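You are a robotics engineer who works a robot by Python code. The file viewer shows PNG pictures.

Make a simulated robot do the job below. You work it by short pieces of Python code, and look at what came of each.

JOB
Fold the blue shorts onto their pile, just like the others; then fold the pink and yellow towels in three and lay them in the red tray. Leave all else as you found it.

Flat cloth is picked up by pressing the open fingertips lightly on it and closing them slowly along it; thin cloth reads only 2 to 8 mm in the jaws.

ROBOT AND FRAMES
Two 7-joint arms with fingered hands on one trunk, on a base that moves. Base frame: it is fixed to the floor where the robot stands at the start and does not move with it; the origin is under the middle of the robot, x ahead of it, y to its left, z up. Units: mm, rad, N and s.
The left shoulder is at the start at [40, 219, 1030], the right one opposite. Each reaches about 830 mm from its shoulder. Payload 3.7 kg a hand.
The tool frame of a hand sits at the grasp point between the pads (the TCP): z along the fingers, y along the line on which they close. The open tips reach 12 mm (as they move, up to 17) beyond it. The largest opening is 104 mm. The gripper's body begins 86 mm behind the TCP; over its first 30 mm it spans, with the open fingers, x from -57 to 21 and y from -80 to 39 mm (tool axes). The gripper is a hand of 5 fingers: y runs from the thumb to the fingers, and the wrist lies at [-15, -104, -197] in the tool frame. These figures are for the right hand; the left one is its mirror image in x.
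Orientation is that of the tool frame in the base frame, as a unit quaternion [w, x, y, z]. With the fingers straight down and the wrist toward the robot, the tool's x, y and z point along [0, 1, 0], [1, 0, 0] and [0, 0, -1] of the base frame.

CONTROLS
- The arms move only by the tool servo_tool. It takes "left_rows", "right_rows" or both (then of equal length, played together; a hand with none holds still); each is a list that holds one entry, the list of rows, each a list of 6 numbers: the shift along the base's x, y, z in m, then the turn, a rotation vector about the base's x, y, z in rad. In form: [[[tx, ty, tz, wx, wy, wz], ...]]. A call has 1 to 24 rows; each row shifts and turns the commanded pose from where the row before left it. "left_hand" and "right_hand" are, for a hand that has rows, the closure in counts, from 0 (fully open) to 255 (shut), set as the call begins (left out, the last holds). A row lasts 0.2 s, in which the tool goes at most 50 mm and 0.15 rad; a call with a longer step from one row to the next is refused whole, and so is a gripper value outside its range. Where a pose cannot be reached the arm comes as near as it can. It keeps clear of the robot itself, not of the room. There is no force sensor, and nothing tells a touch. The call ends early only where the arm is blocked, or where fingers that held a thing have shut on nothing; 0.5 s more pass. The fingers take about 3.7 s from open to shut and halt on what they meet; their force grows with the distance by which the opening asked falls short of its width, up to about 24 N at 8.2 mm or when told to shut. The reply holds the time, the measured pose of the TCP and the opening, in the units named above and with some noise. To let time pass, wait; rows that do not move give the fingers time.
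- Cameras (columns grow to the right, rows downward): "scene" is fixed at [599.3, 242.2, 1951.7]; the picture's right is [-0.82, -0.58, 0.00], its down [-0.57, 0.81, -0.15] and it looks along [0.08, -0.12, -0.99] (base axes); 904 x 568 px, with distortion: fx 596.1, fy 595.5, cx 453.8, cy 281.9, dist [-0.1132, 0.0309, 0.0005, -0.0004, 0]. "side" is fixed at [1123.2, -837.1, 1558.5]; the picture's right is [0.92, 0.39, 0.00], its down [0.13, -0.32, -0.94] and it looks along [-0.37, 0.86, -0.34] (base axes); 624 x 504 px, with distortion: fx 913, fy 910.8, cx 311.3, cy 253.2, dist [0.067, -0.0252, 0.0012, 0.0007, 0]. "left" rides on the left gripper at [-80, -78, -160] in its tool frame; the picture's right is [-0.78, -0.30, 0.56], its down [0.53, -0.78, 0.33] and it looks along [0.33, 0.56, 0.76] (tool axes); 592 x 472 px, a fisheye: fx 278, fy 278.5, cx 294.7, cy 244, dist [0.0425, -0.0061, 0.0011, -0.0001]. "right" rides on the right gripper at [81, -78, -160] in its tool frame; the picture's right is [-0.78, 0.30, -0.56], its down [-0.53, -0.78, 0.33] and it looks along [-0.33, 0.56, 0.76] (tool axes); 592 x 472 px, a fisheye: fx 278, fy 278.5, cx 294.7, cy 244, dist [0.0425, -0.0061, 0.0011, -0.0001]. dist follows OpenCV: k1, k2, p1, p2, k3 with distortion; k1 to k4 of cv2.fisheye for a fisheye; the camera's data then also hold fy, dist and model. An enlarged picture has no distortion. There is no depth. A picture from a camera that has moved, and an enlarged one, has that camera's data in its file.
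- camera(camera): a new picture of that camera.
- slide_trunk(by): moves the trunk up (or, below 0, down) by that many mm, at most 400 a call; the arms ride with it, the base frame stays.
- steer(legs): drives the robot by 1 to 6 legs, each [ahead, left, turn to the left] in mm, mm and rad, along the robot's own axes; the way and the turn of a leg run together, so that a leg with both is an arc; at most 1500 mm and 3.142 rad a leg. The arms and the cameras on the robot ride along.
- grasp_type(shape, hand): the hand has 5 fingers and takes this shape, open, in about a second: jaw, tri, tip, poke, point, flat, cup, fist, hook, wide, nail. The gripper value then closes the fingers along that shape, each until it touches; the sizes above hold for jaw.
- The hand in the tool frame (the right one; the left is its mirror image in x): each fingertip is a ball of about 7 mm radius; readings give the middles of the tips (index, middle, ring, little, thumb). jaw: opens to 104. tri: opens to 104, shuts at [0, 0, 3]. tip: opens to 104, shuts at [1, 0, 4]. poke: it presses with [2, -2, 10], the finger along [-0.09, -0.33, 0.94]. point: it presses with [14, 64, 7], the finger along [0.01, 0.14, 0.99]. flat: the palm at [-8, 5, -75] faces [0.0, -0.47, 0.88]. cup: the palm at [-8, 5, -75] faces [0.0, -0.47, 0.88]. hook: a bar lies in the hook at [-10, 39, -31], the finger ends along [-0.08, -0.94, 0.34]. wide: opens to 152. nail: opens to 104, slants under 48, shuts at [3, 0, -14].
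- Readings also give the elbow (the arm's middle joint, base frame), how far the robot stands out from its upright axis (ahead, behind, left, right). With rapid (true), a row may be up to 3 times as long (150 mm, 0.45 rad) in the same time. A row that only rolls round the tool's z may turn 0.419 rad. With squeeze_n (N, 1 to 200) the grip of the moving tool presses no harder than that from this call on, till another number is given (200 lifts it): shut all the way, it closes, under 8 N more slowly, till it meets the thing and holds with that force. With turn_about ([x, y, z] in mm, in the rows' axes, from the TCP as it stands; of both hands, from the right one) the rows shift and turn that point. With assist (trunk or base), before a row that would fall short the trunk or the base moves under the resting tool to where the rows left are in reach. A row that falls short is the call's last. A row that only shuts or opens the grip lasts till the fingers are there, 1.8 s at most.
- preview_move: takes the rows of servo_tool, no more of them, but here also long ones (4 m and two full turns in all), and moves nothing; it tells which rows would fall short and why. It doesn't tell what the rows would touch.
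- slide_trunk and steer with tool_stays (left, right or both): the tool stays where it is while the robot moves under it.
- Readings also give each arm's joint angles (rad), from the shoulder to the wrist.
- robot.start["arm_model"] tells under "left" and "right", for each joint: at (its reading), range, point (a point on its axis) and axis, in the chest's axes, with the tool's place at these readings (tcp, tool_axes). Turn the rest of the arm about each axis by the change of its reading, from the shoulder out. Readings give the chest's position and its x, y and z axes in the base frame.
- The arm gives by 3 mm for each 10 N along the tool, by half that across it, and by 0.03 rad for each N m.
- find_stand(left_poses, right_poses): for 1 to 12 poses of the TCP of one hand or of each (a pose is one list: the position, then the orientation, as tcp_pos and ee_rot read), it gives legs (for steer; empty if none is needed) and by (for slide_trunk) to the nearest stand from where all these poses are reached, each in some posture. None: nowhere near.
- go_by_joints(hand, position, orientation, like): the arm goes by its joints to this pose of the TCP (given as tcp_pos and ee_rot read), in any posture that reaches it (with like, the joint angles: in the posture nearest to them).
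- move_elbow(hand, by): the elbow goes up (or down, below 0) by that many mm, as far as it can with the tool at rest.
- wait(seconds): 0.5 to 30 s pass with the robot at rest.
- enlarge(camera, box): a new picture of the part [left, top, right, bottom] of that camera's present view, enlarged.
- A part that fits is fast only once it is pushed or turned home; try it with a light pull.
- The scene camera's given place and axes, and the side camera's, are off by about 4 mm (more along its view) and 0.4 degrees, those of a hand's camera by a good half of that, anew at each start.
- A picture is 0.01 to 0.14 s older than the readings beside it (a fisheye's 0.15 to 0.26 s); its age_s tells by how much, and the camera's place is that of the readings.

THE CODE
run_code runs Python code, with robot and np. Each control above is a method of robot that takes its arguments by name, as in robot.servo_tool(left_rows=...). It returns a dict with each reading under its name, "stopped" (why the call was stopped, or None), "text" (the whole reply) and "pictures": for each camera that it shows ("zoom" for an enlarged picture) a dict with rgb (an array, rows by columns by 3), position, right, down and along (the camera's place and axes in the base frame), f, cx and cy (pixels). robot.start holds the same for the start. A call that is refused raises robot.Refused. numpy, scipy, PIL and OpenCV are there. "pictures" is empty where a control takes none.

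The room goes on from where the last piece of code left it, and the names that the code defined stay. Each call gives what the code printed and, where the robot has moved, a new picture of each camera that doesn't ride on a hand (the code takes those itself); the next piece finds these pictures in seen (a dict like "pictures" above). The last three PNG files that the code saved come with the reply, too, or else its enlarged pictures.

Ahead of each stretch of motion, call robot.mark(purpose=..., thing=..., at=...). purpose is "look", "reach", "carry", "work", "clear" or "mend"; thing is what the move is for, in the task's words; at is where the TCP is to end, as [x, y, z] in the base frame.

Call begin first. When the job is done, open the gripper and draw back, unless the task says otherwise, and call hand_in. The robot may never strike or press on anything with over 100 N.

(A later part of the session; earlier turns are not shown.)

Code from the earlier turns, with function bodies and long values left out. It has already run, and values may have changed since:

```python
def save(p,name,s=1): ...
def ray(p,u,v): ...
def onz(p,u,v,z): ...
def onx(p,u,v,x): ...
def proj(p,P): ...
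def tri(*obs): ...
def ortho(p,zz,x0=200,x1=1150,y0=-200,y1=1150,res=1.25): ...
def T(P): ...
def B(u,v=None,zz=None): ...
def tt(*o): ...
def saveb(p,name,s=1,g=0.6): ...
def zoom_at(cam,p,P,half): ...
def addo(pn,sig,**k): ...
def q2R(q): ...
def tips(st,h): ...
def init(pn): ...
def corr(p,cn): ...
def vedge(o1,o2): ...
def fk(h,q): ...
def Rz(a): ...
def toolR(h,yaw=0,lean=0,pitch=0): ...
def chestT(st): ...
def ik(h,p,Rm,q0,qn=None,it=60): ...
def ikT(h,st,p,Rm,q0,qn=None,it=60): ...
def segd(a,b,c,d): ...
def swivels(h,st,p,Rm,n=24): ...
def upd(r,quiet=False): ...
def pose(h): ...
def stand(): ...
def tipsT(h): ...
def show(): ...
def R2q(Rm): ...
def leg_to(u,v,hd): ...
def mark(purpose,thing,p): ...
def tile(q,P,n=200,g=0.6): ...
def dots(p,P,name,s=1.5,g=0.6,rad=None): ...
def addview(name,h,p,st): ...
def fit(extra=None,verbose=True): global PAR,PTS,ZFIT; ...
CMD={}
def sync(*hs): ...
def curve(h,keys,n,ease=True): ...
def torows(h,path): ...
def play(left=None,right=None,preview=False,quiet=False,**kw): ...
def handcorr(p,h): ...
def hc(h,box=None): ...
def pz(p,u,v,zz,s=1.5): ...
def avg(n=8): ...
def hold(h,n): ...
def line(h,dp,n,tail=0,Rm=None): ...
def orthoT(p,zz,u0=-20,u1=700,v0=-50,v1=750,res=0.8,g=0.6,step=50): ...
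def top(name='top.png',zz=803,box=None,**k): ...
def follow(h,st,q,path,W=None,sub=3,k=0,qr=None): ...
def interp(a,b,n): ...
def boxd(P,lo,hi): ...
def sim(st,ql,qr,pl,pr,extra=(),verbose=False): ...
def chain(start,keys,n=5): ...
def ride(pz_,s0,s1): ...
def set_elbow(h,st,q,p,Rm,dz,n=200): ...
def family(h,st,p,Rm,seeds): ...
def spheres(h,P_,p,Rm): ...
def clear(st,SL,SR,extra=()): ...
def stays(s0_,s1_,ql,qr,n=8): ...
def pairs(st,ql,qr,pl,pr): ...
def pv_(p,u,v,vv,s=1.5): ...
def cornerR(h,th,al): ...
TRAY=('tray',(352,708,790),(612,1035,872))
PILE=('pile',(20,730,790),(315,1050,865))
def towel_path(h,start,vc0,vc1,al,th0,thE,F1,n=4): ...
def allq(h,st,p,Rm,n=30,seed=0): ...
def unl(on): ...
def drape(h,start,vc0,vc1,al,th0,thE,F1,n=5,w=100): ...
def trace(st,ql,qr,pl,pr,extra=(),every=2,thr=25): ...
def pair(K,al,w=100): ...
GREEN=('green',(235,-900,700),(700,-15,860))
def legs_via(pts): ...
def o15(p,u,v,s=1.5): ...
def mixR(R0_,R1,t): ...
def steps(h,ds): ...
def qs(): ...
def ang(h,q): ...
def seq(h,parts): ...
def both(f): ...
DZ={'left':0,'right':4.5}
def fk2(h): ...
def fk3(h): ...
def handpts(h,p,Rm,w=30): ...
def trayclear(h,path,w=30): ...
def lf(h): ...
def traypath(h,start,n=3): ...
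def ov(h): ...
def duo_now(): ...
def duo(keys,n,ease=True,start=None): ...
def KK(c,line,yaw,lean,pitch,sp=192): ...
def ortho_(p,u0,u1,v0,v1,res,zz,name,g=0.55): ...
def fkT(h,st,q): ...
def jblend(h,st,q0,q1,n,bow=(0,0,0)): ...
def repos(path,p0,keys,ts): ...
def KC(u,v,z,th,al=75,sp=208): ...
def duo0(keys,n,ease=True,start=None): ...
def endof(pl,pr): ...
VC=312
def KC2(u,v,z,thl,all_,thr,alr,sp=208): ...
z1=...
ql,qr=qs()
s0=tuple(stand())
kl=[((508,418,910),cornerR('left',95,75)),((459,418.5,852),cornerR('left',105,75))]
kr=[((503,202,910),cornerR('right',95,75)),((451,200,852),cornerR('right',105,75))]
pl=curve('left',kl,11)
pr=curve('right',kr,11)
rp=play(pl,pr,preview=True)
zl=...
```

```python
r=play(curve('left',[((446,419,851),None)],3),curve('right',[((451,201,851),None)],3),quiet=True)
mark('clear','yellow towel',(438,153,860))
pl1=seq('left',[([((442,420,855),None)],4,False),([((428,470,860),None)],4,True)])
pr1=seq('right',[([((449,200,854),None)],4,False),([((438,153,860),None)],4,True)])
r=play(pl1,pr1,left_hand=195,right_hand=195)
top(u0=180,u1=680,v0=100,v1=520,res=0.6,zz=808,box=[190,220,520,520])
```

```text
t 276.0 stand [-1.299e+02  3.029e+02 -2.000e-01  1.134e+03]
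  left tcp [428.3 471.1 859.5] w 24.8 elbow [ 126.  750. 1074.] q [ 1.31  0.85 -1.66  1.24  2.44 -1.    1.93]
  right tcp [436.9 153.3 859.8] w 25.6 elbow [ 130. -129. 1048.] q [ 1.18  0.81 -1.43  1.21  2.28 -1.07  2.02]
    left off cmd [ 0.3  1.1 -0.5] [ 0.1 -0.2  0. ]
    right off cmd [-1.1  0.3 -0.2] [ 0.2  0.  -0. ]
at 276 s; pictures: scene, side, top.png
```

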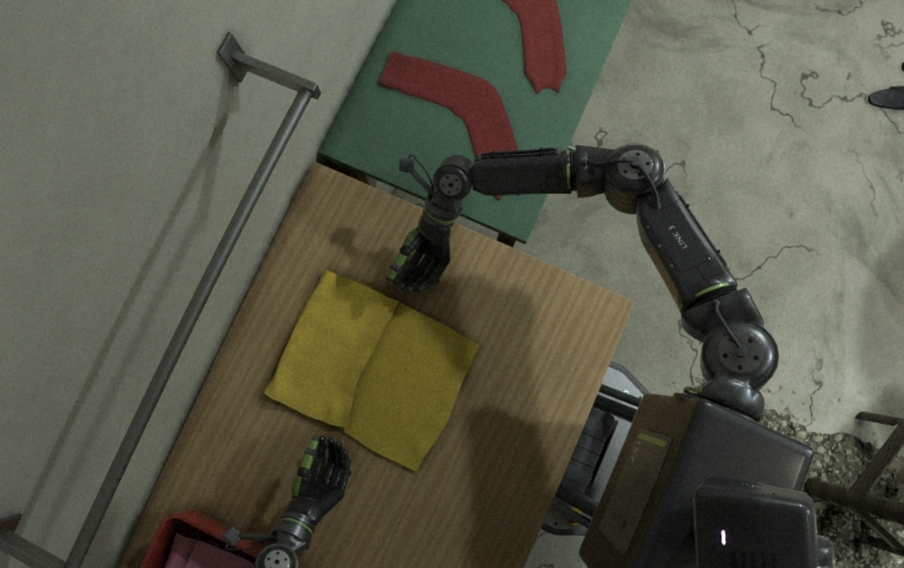

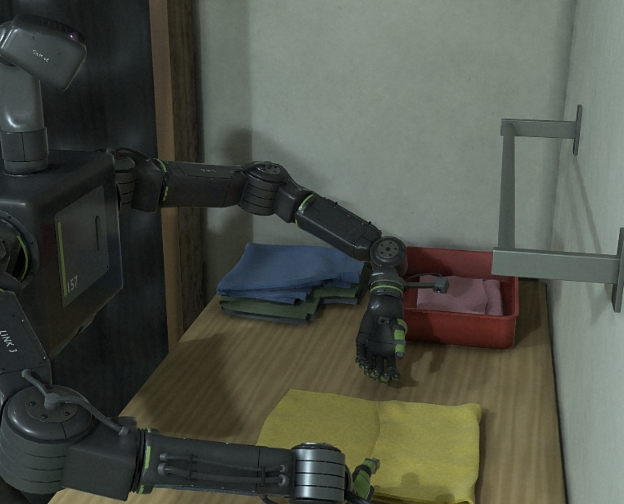

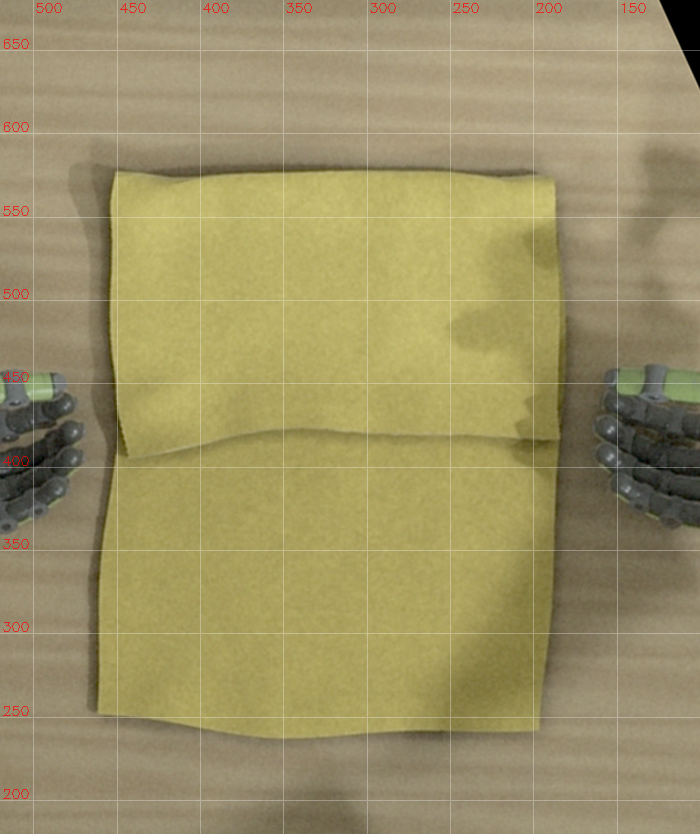

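```python
ql,qr=qs(); s0=tuple(stand())
RL,RR=toolR('left',0,-5,5),toolR('right',0,-5,5)
pl=curve('left',[((348,474,890),mixR(CMD['left'][1],RL,0.5)),((264,433,830),RL)],22,ease=False)
pr=curve('right',[((348,162,892),mixR(CMD['right'][1],RR,0.5)),((258,219,834),RR)],22,ease=False)
print(sim(s0,ql,qr,pl,pr,extra=[TRAY,PILE,GREEN]))
rp=play(pl,pr,preview=True)
if 'every row is in reach' in rp['text']:
    mark('reach','yellow towel',(256,220,813))
    r=play(pl,pr,left_hand=128,right_hand=128)
    print(tipsT('left').round(1)); print(tipsT('right').round(1))
    top(u0=170,u1=470,v0=130,v1=530,res=0.5,zz=815,box=[310,260,570,540])
    z1=corr(robot.enlarge(camera='side',box=[200,350,360,490])['pictures']['zoom'],'side'); saveb(z1,'z1.png',1.4,0.6)
```

```text
(array([ 1.57900553,  0.80336631, -2.10520891,  2.37180437,  0.40117361,
       -1.28344727,  1.92901292]), array([ 1.46586285,  0.643436  , -1.95126623,  2.34095773,  0.45064536,
       -1.44203166,  1.93165221]), {'door': 193, 'wall': 172, 'table': 116, 'rail': 179, 'arms': 33, 'chest': 119, 'tray': 77, 'pile': 117, 'green': 42, 'err': 0, 'liml': 14, 'limr': 17}, (array([ 144.,  737., 1127.]), array([ 171.,  -93., 1099.])))
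every row is in reach
left fingertips at the last pose, as now bent (base frame): [[582.0, 405.0, 828.0], [580.0, 422.0, 826.0], [577.0, 438.0, 829.0], [574.0, 453.0, 840.0], [543.0, 403.0, 825.0]]
right fingertips at the last pose, as now bent (base frame): [[613.0, 205.0, 832.0], [616.0, 189.0, 831.0], [619.0, 173.0, 833.0], [624.0, 157.0, 844.0], [576.0, 192.0, 829.0]]
t 281.5 stand [-1.2990e+02  3.0290e+02 -2.0000e-01  1.1342e+03]
  left tcp [264.9 433.7 829.8] w 49.6 elbow [ 146.  738. 1128.] q [ 1.59  0.79 -2.11  2.37  0.41 -1.29  1.94]
  right tcp [256.9 219.3 833.4] w 50.0 elbow [ 172.  -94. 1098.] q [ 1.46  0.66 -1.95  2.36  0.44 -1.45  1.93]
    left off cmd [ 0.9  0.7 -0.2] [-0.1  0.2  0. ]
    right off cmd [-1.1  0.3 -0.6] [-0.   0.   0.1]
[[298.7 428.2 828.2]
 [298.9 445.  827.9]
 [297.6 461.1 830.5]
 [299.3 477.3 840. ]
 [232.2 433.6 824.3]]
[[289.3 225.7 832.8]
 [290.6 208.3 831.6]
 [290.1 192.3 833.3]
 [290.9 174.7 845.1]
 [223.3 220.2 827.8]]
at 282 s; pictures: scene, side, top.png, z1.png
```

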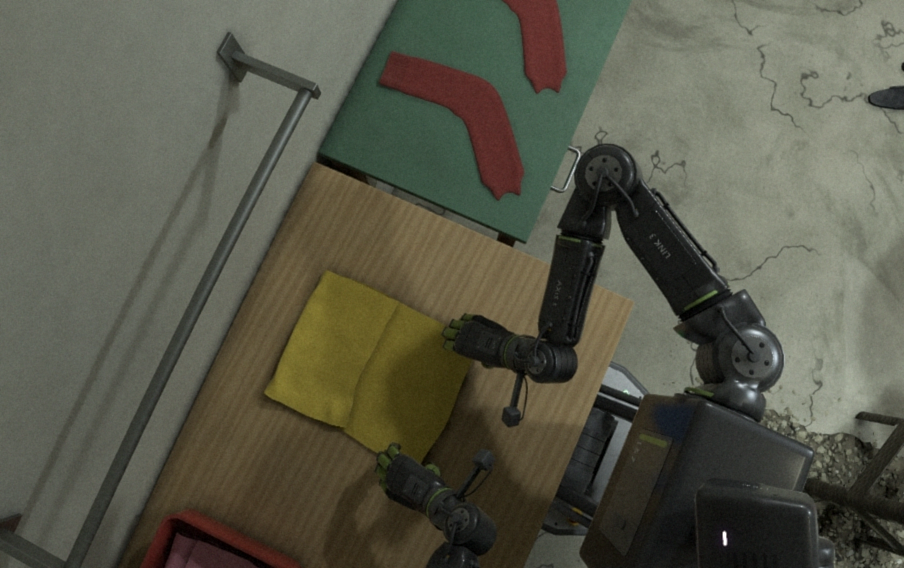

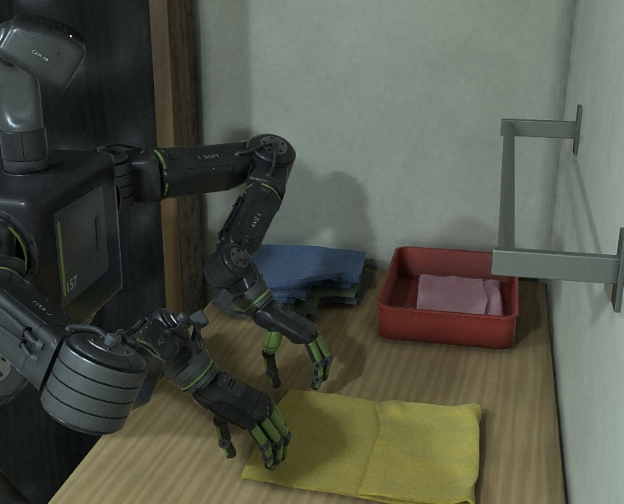

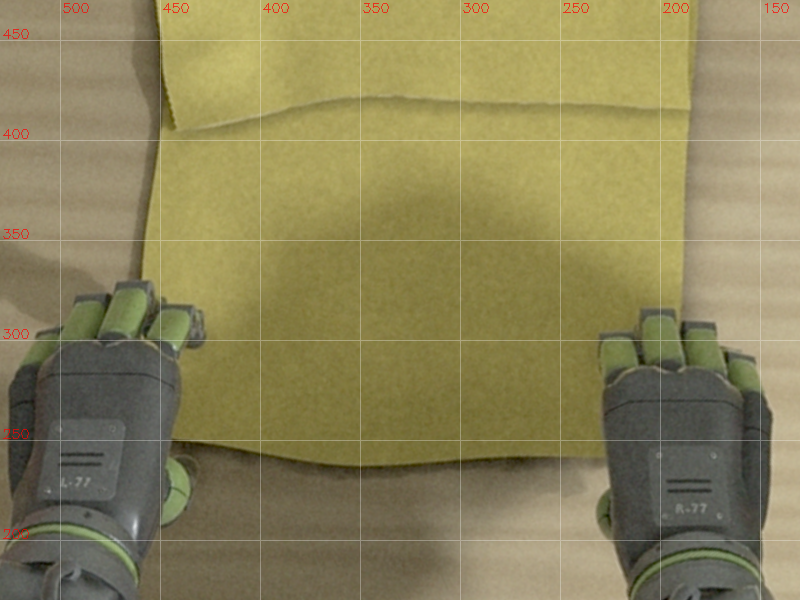

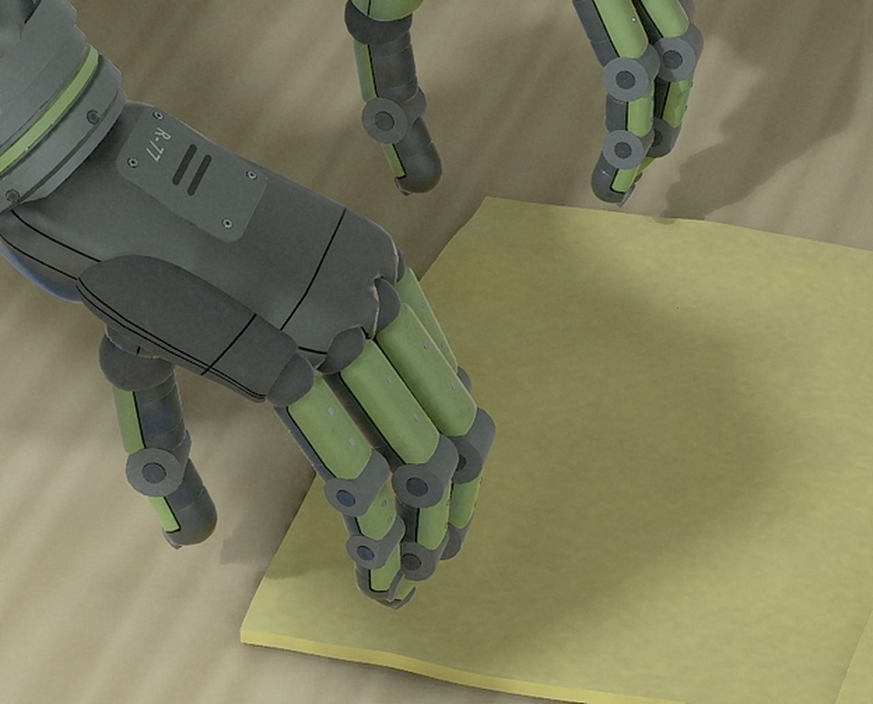

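```python
r=play(curve('left',[((259,431,809.3),None)],4),curve('right',[((257,220,814),None)],4))
offs=[(pose(h)[0]-CMD[h][0])[2] for h in('left','right')]; print(offs,tipsT('left')[4],tipsT('right')[4])
if min(offs)>0.8 and max(offs)<4:
    pl=line('left',(27,0,0),9,tail=2); pr=line('right',(27,0,0.3),9,tail=2)
    r=play(pl,pr,left_hand=255,right_hand=255)
zl=hc('left',[200,190,420,410]); zr=hc('right',[170,190,390,410])
saveb(zl,'zl.png',1,0.6); saveb(zr,'zr.png',1,0.6)
top(u0=180,u1=680,v0=100,v1=520,res=0.6,zz=808,box=[190,220,520,520])
```

```text
t 282.8 stand [-1.2990e+02  3.0290e+02 -2.0000e-01  1.1339e+03]
  left tcp [259.8 431.5 811.3] w 49.6 elbow [ 150.  732. 1117.] q [ 1.54  0.76 -2.14  2.35  0.34 -1.29  1.98]
  right tcp [256.1 220.7 816.7] w 50.4 elbow [ 173.  -91. 1088.] q [ 1.43  0.65 -1.98  2.33  0.39 -1.43  1.95]
    left off cmd [0.8 0.5 2. ] [-0.1  0.2  0. ]
    right off cmd [-0.9  0.7  2.7] [0.2 0.2 0.1]
[np.float64(2.0), np.float64(2.7000000000000455)] [227.1575715  432.48352445 805.64086539] [222.5535385  221.57688398 811.23491161]
t 285.5 stand [-1.2990e+02  3.0300e+02 -1.0000e-01  1.1338e+03]
  left tcp [288.  432.2 811.8] w 0.0 elbow [ 152.  730. 1120.] q [ 1.56  0.76 -2.12  2.27  0.38 -1.22  1.93]
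  right tcp [283.8 221.4 816.7] w 4.2 elbow [ 174.  -90. 1096.] q [ 1.45  0.64 -1.97  2.25  0.43 -1.36  1.91]
    left off cmd [2.  1.2 2.5] [-0.1 -0.2  0. ]
    right off cmd [-0.2  1.4  2.4] [ 0.1 -0.1  0.2]
at 286 s; pictures: scene, side, zl.png, zr.png, top.png
```

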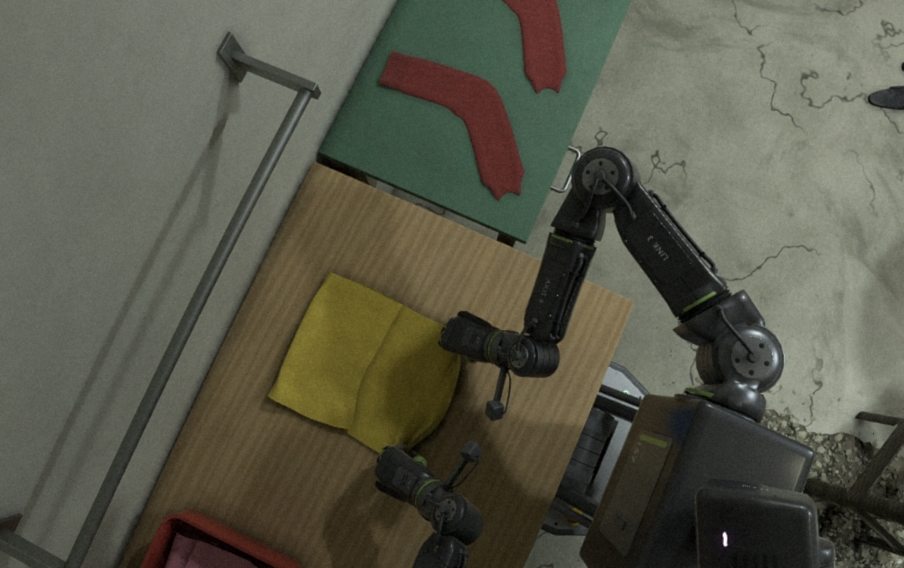

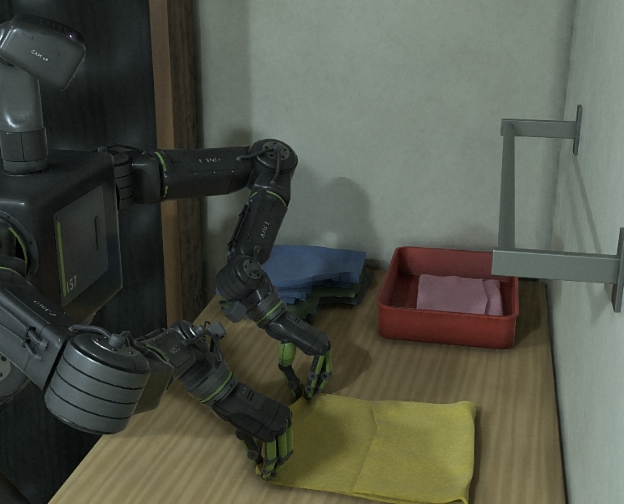

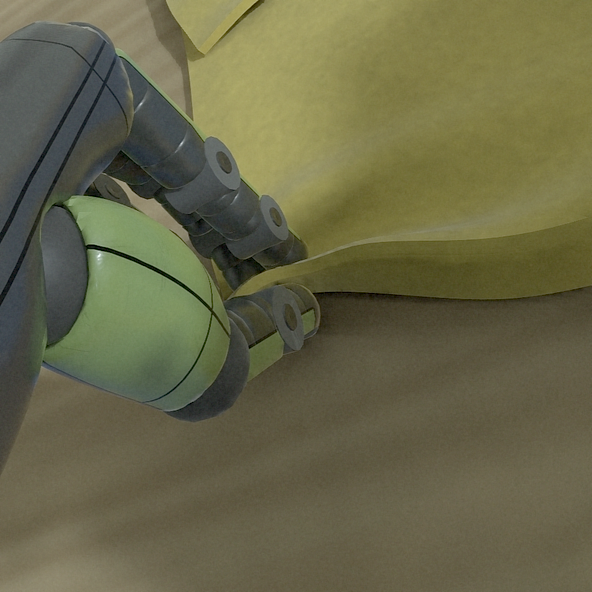

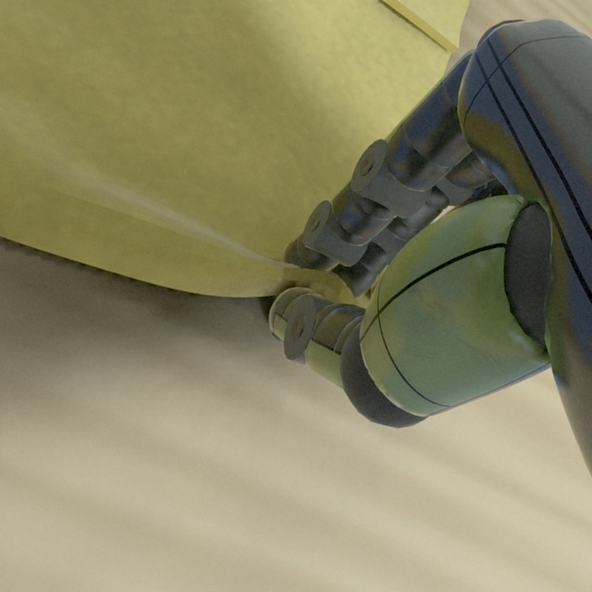

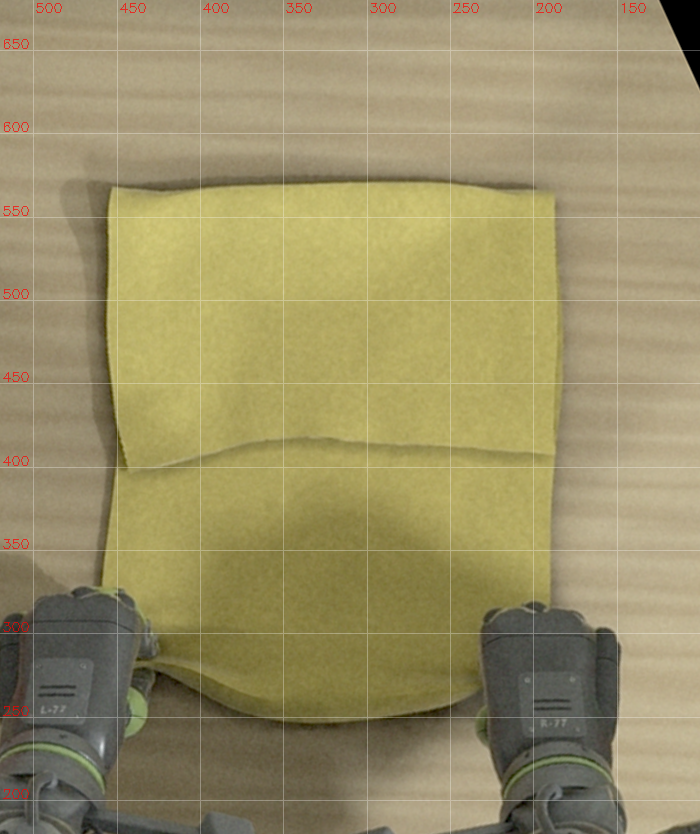

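```python
ql,qr=qs(); s0=tuple(stand())
VE={'left':424.5,'right':212.5}; UE={'left':515,'right':522}
def fk2(h):
    p=CMD[h][0]; d=DZ[h]; u0,v0=p[0],p[1]; f=lambda t:(u0+(UE[h]-u0)*t,v0+(VE[h]-v0)*t)
    return seq(h,[([((u0-1,v0,815+d),None)],2,False),([((*f(0.07),850+d),toolR(h,0,-5,3)),((*f(0.23),888+d),toolR(h,0,-5,0)),((*f(0.52),912+d),toolR(h,0,-5,-7)),((*f(0.81),887+d),toolR(h,0,-5,-13)),((*f(1),834+d),toolR(h,0,-5,-17))],18,True)])
pl,pr=both(fk2)
print(sim(s0,ql,qr,pl,pr,extra=[TRAY,PILE,GREEN]))
rp=play(pl,pr,preview=True)
if 'every row is in reach' in rp['text']:
    mark('work','yellow towel',(522,212,838))
    r=play(pl,pr)
    top(u0=330,u1=640,v0=120,v1=520,res=0.5,zz=815,box=[200,220,470,490])
    z1=corr(robot.enlarge(camera='side',box=[330,370,500,504])['pictures']['zoom'],'side'); saveb(z1,'z1.png',1.4,0.6)
    zl=hc('left',[150,170,420,440]); saveb(zl,'zl.png',1,0.6)
```

```text
(array([ 1.55143395,  0.27711936, -1.89471105,  0.85489631,  1.63129681,
       -0.97949307,  0.65636672]), array([ 1.48767629,  0.18325628, -1.72400491,  0.7424103 ,  1.49822589,
       -1.06501071,  0.64650657]), {'door': 257, 'wall': 113, 'table': 116, 'rail': 126, 'arms': 30, 'chest': 144, 'tray': 217, 'pile': 190, 'green': 165, 'err': 0, 'liml': 24, 'limr': 27}, (array([ 220.,  590., 1122.]), array([ 224.,   44., 1105.])))
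every row is in reach
left fingertips at the last pose, as now bent (base frame): [[808.0, 442.0, 832.0], [806.0, 455.0, 830.0], [803.0, 473.0, 832.0], [806.0, 490.0, 842.0], [793.0, 443.0, 838.0]]
right fingertips at the last pose, as now bent (base frame): [[852.0, 245.0, 837.0], [854.0, 227.0, 835.0], [859.0, 213.0, 836.0], [868.0, 197.0, 845.0], [838.0, 237.0, 841.0]]
t 291.0 stand [-1.2990e+02  3.0290e+02 -2.0000e-01  1.1343e+03]
  left tcp [516.  425.7 833.7] w 0.0 elbow [ 220.  598. 1123.] q [ 1.55  0.29 -1.88  0.9   1.59 -0.98  0.69]
  right tcp [520.4 213.4 838. ] w 0.0 elbow [ 224.   33. 1105.] q [ 1.48  0.23 -1.7   0.83  1.45 -1.07  0.7 ]
    left off cmd [ 1.   1.2 -0.3] [-0.1 -0.1  0.3]
    right off cmd [-1.6  0.9 -0.5] [ 0.3 -0.  -0.1]
at 291 s; pictures: scene, side, top.png, z1.png, zl.png
```

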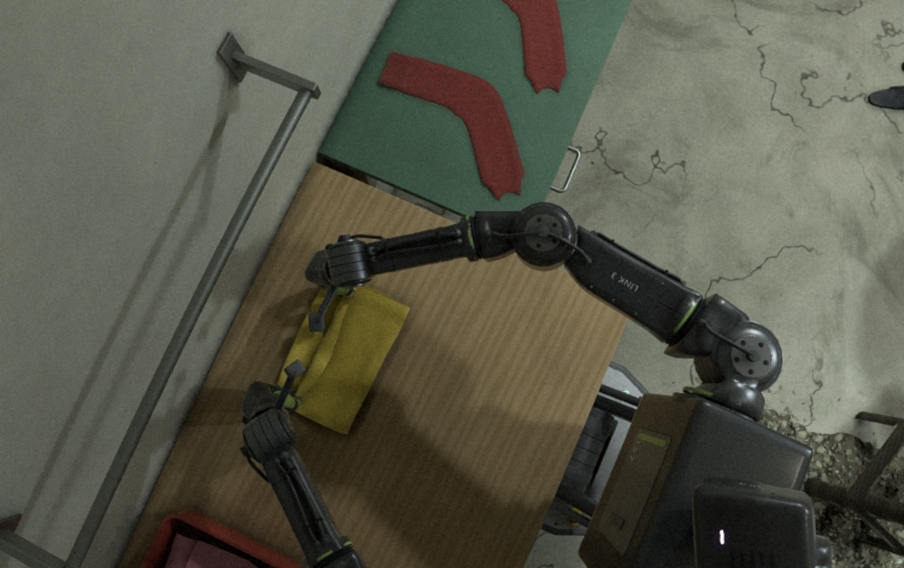

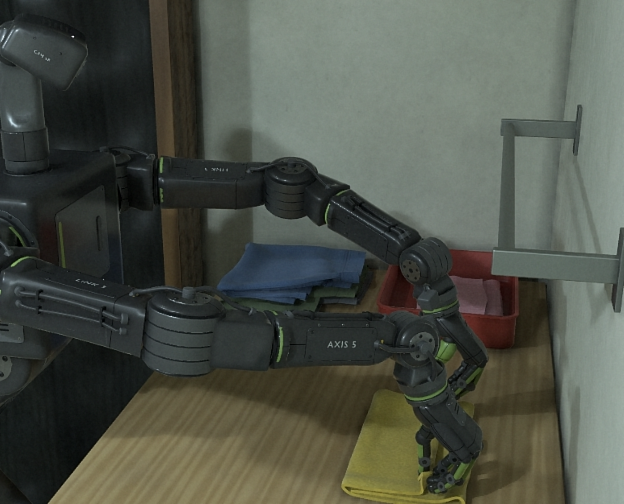

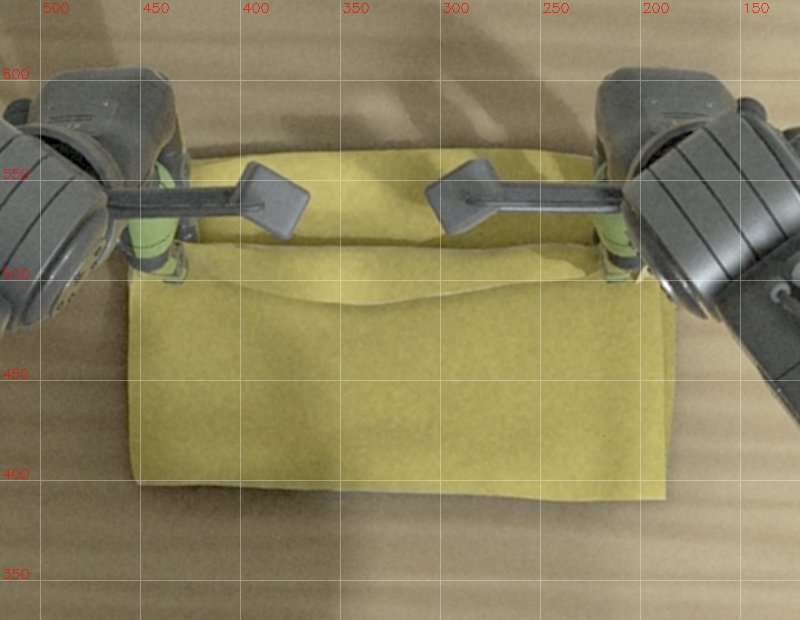

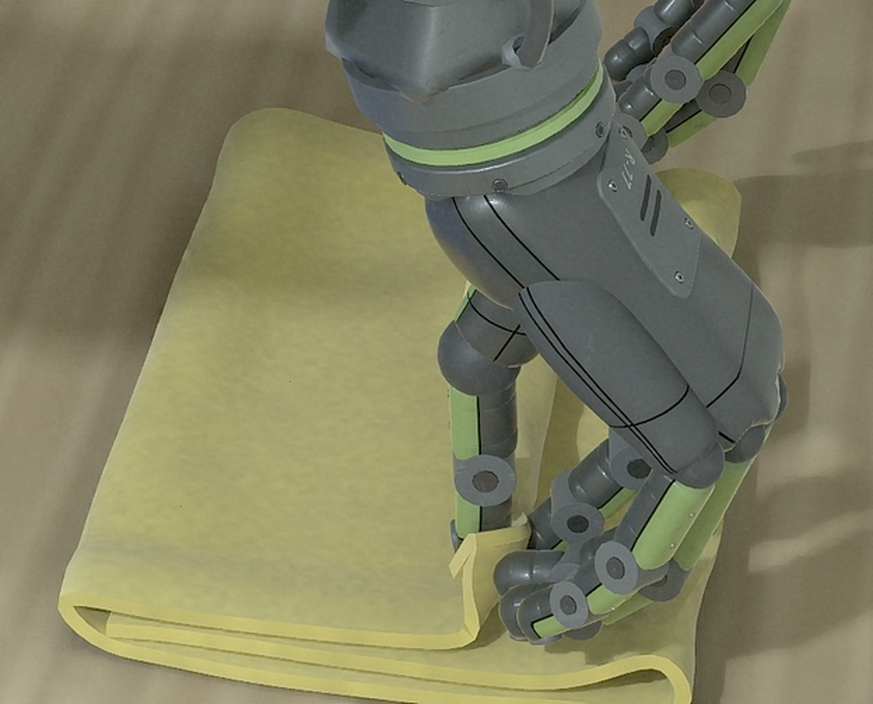

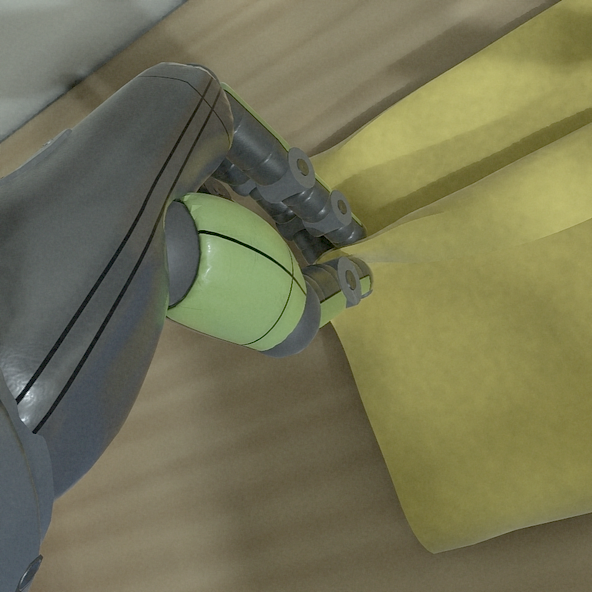

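```python
ql,qr=qs(); s0=tuple(stand())
UE={'left':517,'right':533}
pl,pr=both(lambda h:curve(h,[((UE[h],VE[h],832.5+DZ[h]),toolR(h,0,-5,-16))],3,False))
r=play(pl,pr,quiet=True)
def fk3(h):
    v_=VE[h]; d=DZ[h]; u=UE[h]; e=602
    return seq(h,[([((u+4,v_,832.5+d),toolR(h,0,-5,-14))],2,False),([((u+20,v_,833+d),toolR(h,0,-5,-7)),((u+46,v_,831.5+d),toolR(h,0,-5,3)),((e,v_,833+d),toolR(h,0,-5,8))],9,False),([((e+1,v_,852+d),None),((e-25,v_,880+d),toolR(h,0,-5,8))],4,False)])
pl,pr=both(fk3)
print(sim(s0,ql,qr,pl,pr,extra=[TRAY,PILE,GREEN])[2:])
rp=play(pl,pr,preview=True)
if 'every row is in reach' in rp['text']:
    mark('clear','yellow towel',(577,212,884))
    r=play(pl,pr,left_hand=178,right_hand=178)
    top(u0=330,u1=640,v0=120,v1=520,res=0.5,zz=815,box=[200,220,470,490])
    z1=corr(robot.enlarge(camera='side',box=[330,370,500,504])['pictures']['zoom'],'side'); saveb(z1,'z1.png',1.4,0.6)
    zl=hc('left'); saveb(zl,'zl.png',1.5,0.6)
```

```text
({'door': 339, 'wall': 53, 'table': 132, 'rail': 131, 'arms': 31, 'chest': 157, 'tray': 220, 'pile': 218, 'green': 165, 'err': 0, 'liml': 57, 'limr': 55}, (array([ 214.,  614., 1146.]), array([ 218.,    7., 1124.])))
every row is in reach
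left fingertips at the last pose, as now bent (base frame): [[871.0, 453.0, 878.0], [869.0, 467.0, 875.0], [865.0, 485.0, 878.0], [863.0, 501.0, 889.0], [855.0, 455.0, 875.0]]
right fingertips at the last pose, as now bent (base frame): [[909.0, 256.0, 882.0], [909.0, 238.0, 880.0], [914.0, 224.0, 882.0], [919.0, 207.0, 892.0], [895.0, 249.0, 879.0]]
t 296.5 stand [-1.2990e+02  3.0290e+02 -2.0000e-01  1.1338e+03]
  left tcp [577.4 426.  880.2] w 31.8 elbow [ 214.  618. 1151.] q [ 1.65  0.36 -2.01  1.1   1.15 -0.66  1.13]
  right tcp [575.3 212.2 884.1] w 31.2 elbow [ 2.180e+02 -1.000e+00  1.127e+03] q [ 1.56  0.34 -1.81  1.1   1.02 -0.79  1.11]
    left off cmd [0.4 1.5 0.2] [-0.3  0.1 -0. ]
    right off cmd [-1.7 -0.3 -0.4] [ 0.   0.1 -0.1]
at 297 s; pictures: scene, side, top.png, z1.png, zl.png
```

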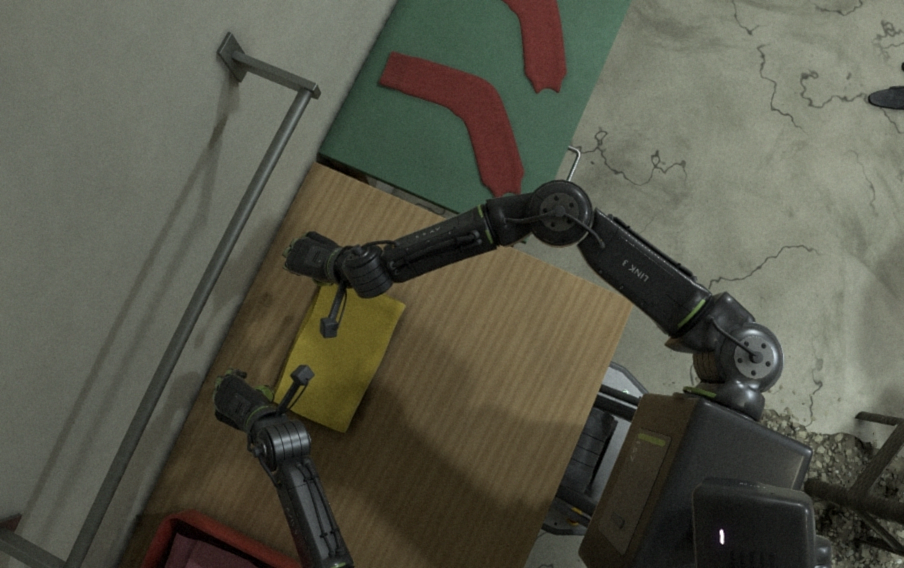

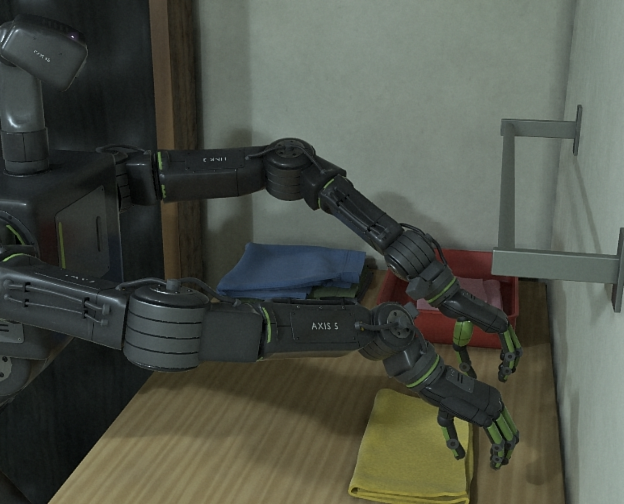

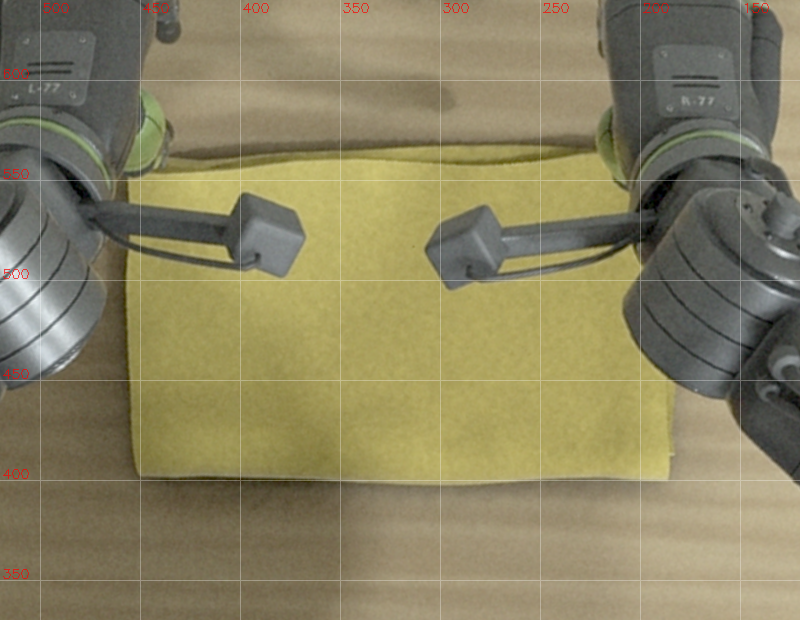

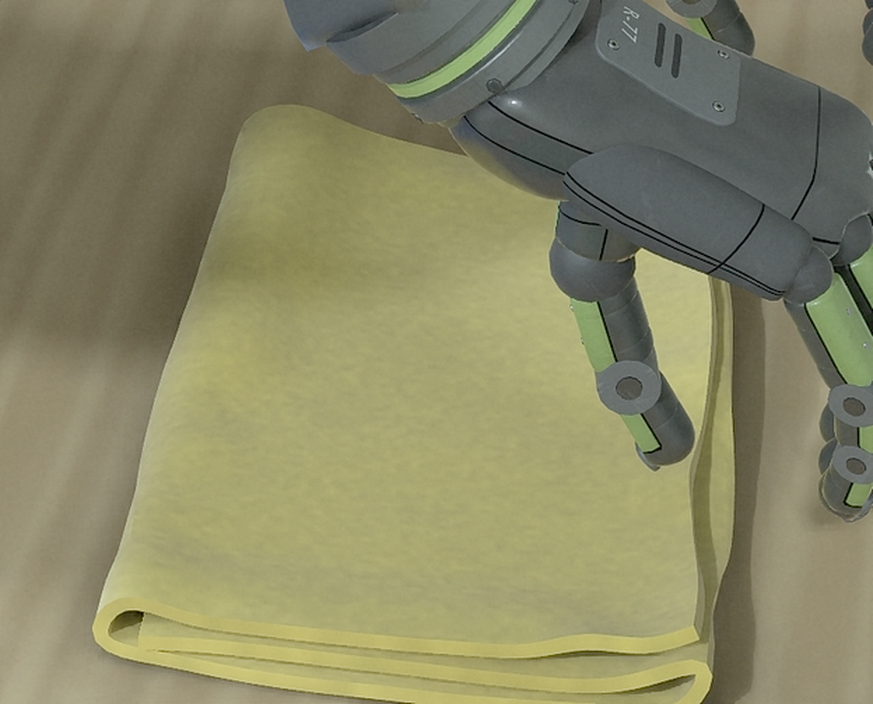

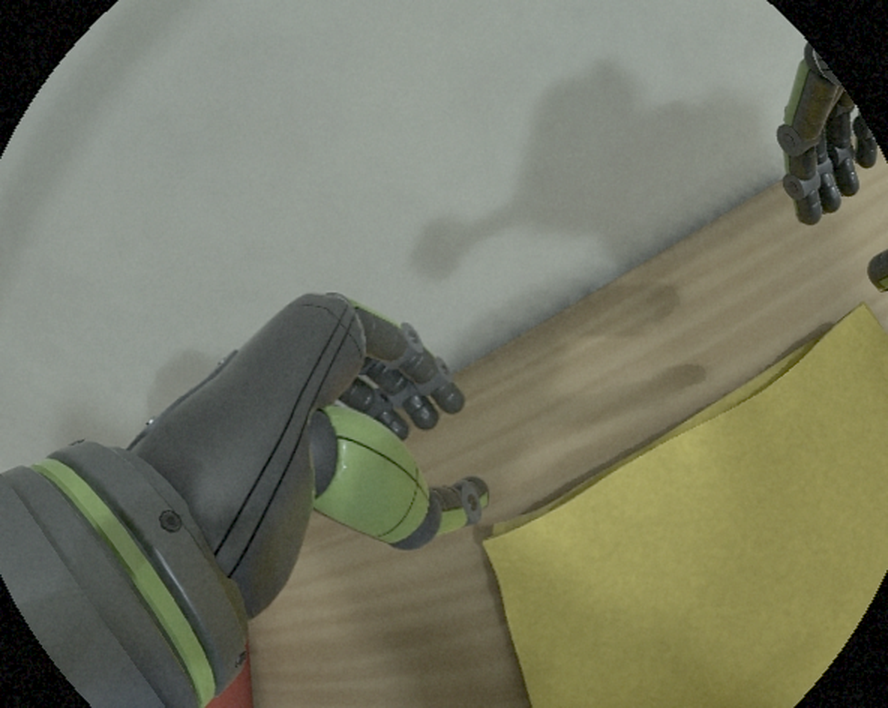

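```python
ql,qr=qs(); s0=tuple(stand())
VP={'left':409.5,'right':217.5}; UP={'left':413,'right':417.5}; ZP={'left':815,'right':819.5}
G={h:toolR(h,10,-5,11) for h in('left','right')}
pl,pr=both(lambda h:curve(h,[((482,(VP[h]+VE[h])/2,876+DZ[h]),mixR(CMD[h][1],G[h],0.6)),((UP[h]+6,VP[h],846+DZ[h]),G[h]),((UP[h],VP[h],ZP[h]),G[h])],13))
print(sim(s0,ql,qr,pl,pr,extra=[TRAY,PILE,GREEN])[2:]); print([p.round().tolist() for p,_ in pl[-6:]])
rp=play(pl,pr,preview=True)
if 'every row is in reach' in rp['text']:
    mark('reach','yellow towel',(417,217,819))
    r=play(pl,pr,left_hand=112,right_hand=112)
    print(tipsT('left').round(1)); print(tipsT('right').round(1))
    top(u0=330,u1=640,v0=120,v1=520,res=0.5,zz=815,box=[200,220,470,490])
    z1=corr(robot.enlarge(camera='side',box=[300,350,490,504])['pictures']['zoom'],'side'); saveb(z1,'z1.png',1.4,0.6)
    zl=hc('left',[150,170,420,440]); saveb(zl,'zl.png',1,0.6)
```

```text
({'door': 314, 'wall': 88, 'table': 109, 'rail': 152, 'arms': 15, 'chest': 174, 'tray': 227, 'pile': 206, 'green': 146, 'err': 0, 'liml': 48, 'limr': 69}, (array([ 195.,  663., 1129.]), array([ 173.,  -89., 1094.])))
[[448.0, 413.0, 867.0], [431.0, 411.0, 858.0], [420.0, 410.0, 848.0], [416.0, 410.0, 838.0], [414.0, 410.0, 825.0], [413.0, 410.0, 815.0]]
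every row is in reach
left fingertips at the last pose, as now bent (base frame): [[737.0, 416.0, 816.0], [731.0, 431.0, 815.0], [724.0, 447.0, 817.0], [719.0, 461.0, 828.0], [692.0, 405.0, 807.0]]
right fingertips at the last pose, as now bent (base frame): [[772.0, 239.0, 820.0], [778.0, 223.0, 819.0], [784.0, 208.0, 821.0], [789.0, 193.0, 832.0], [731.0, 217.0, 812.0]]
t 300.4 stand [-1.2990e+02  3.0290e+02 -2.0000e-01  1.1342e+03]
  left tcp [413.8 411.  815.3] w 57.0 elbow [ 195.  667. 1130.] q [ 1.59  0.52 -2.09  1.85  0.49 -1.15  1.99]
  right tcp [415.9 218.5 822. ] w 58.2 elbow [ 175.  -90. 1099.] q [ 1.46  0.65 -1.89  1.83  0.46 -0.9   1.56]
    left off cmd [0.8 1.5 0.3] [-0.3  0.  -0.3]
    right off cmd [-1.6  1.   2.5] [ 0.   0.1 -0.2]
[[451.  411.  818.2]
 [448.  427.1 817.2]
 [445.6 444.6 818.9]
 [442.5 460.2 830.5]
 [378.8 404.5 805.4]]
[[450.  231.7 824.7]
 [453.8 214.9 824. ]
 [455.  197.5 826.3]
 [459.1 182.5 837.8]
 [380.4 212.2 812.5]]
at 300 s; pictures: scene, side, top.png, z1.png, zl.png
```

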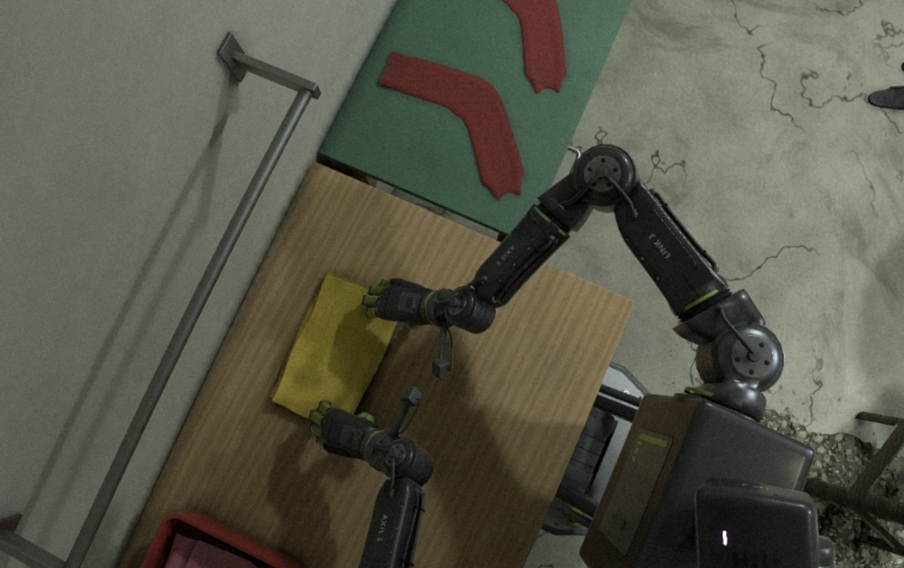

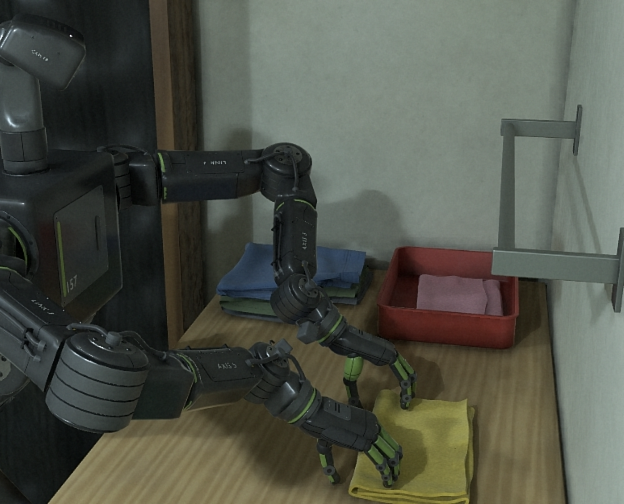

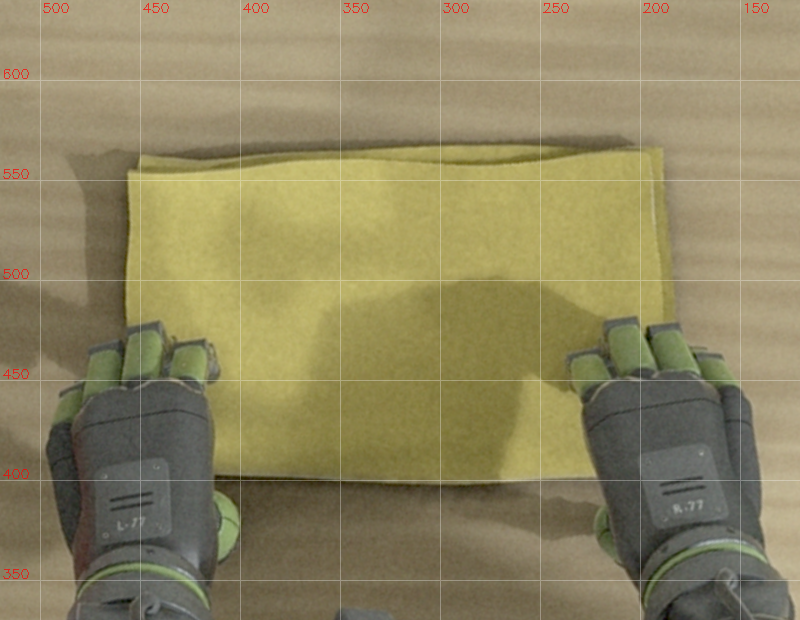

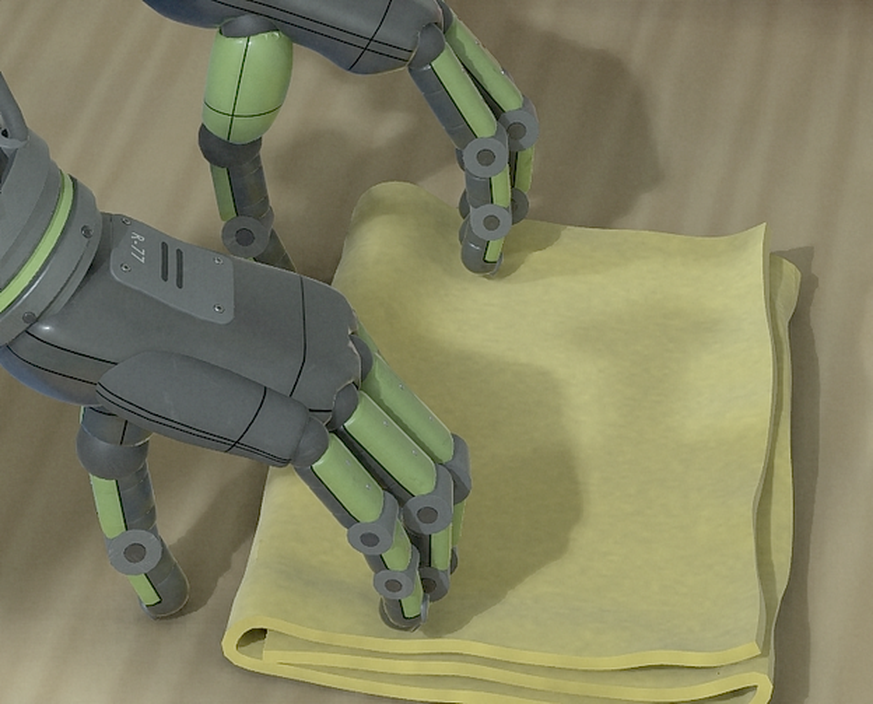

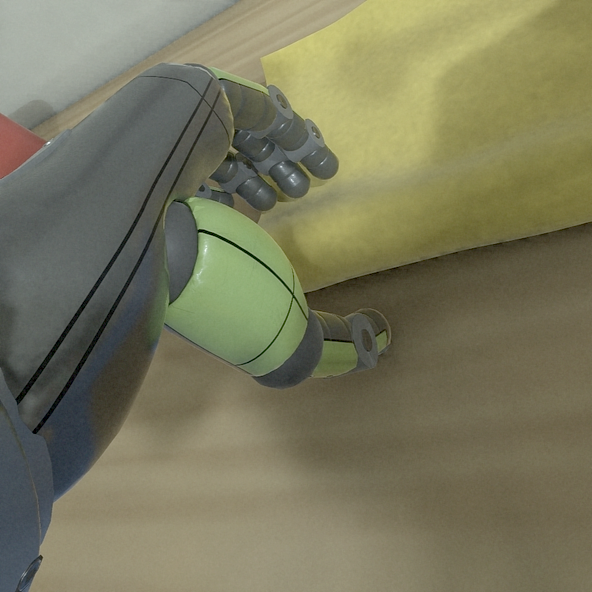

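```python
G2={h:toolR(h,10,-5,13) for h in('left','right')}
pl=seq('left',[([(CMD['left'][0]+[2,0.3,-1.2],None)],1,False),([(CMD['left'][0]+[26,4.5,-1.8],G2['left'])],9,False),([],2,False)]); pr=line('right',(28,4.5,-0.3),10,tail=2,Rm=G2['right'])
r=play(pl,pr,left_hand=255,right_hand=255)
print(tipsT('left').round(1)); print(tipsT('right').round(1))
z1=corr(robot.enlarge(camera='side',box=[320,360,490,504])['pictures']['zoom'],'side'); saveb(z1,'z1.png',1.4,0.6)
zl=hc('left',[200,190,420,410]); zr=hc('right',[170,190,390,410])
saveb(zl,'zl.png',1,0.6); saveb(zr,'zr.png',1,0.6)
```

```text
t 303.3 stand [-1.2990e+02  3.0300e+02 -2.0000e-01  1.1342e+03]
  left tcp [440.4 415.4 815.5] w 0.0 elbow [ 197.  662. 1124.] q [ 1.57  0.5  -2.08  1.76  0.46 -1.11  1.97]
  right tcp [444.6 223.7 822.9] w 13.2 elbow [ 182.  -78. 1094.] q [ 1.44  0.6  -1.87  1.73  0.46 -0.85  1.54]
    left off cmd [1.4 1.4 2.3] [ 0.  -0.2  0. ]
    right off cmd [-0.9  1.7  3.7] [ 0.1  0.2 -0.2]
[[444.2 409.6 812.4]
 [443.3 427.5 811.3]
 [435.2 443.3 812.4]
 [433.1 458.7 823.6]
 [423.9 411.4 807.2]]
[[442.2 229.8 820. ]
 [449.8 213.7 819.3]
 [450.8 196.2 820.1]
 [452.5 181.2 831.2]
 [412.  218.5 811.9]]
at 304 s; pictures: scene, side, z1.png, zl.png, zr.png
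```

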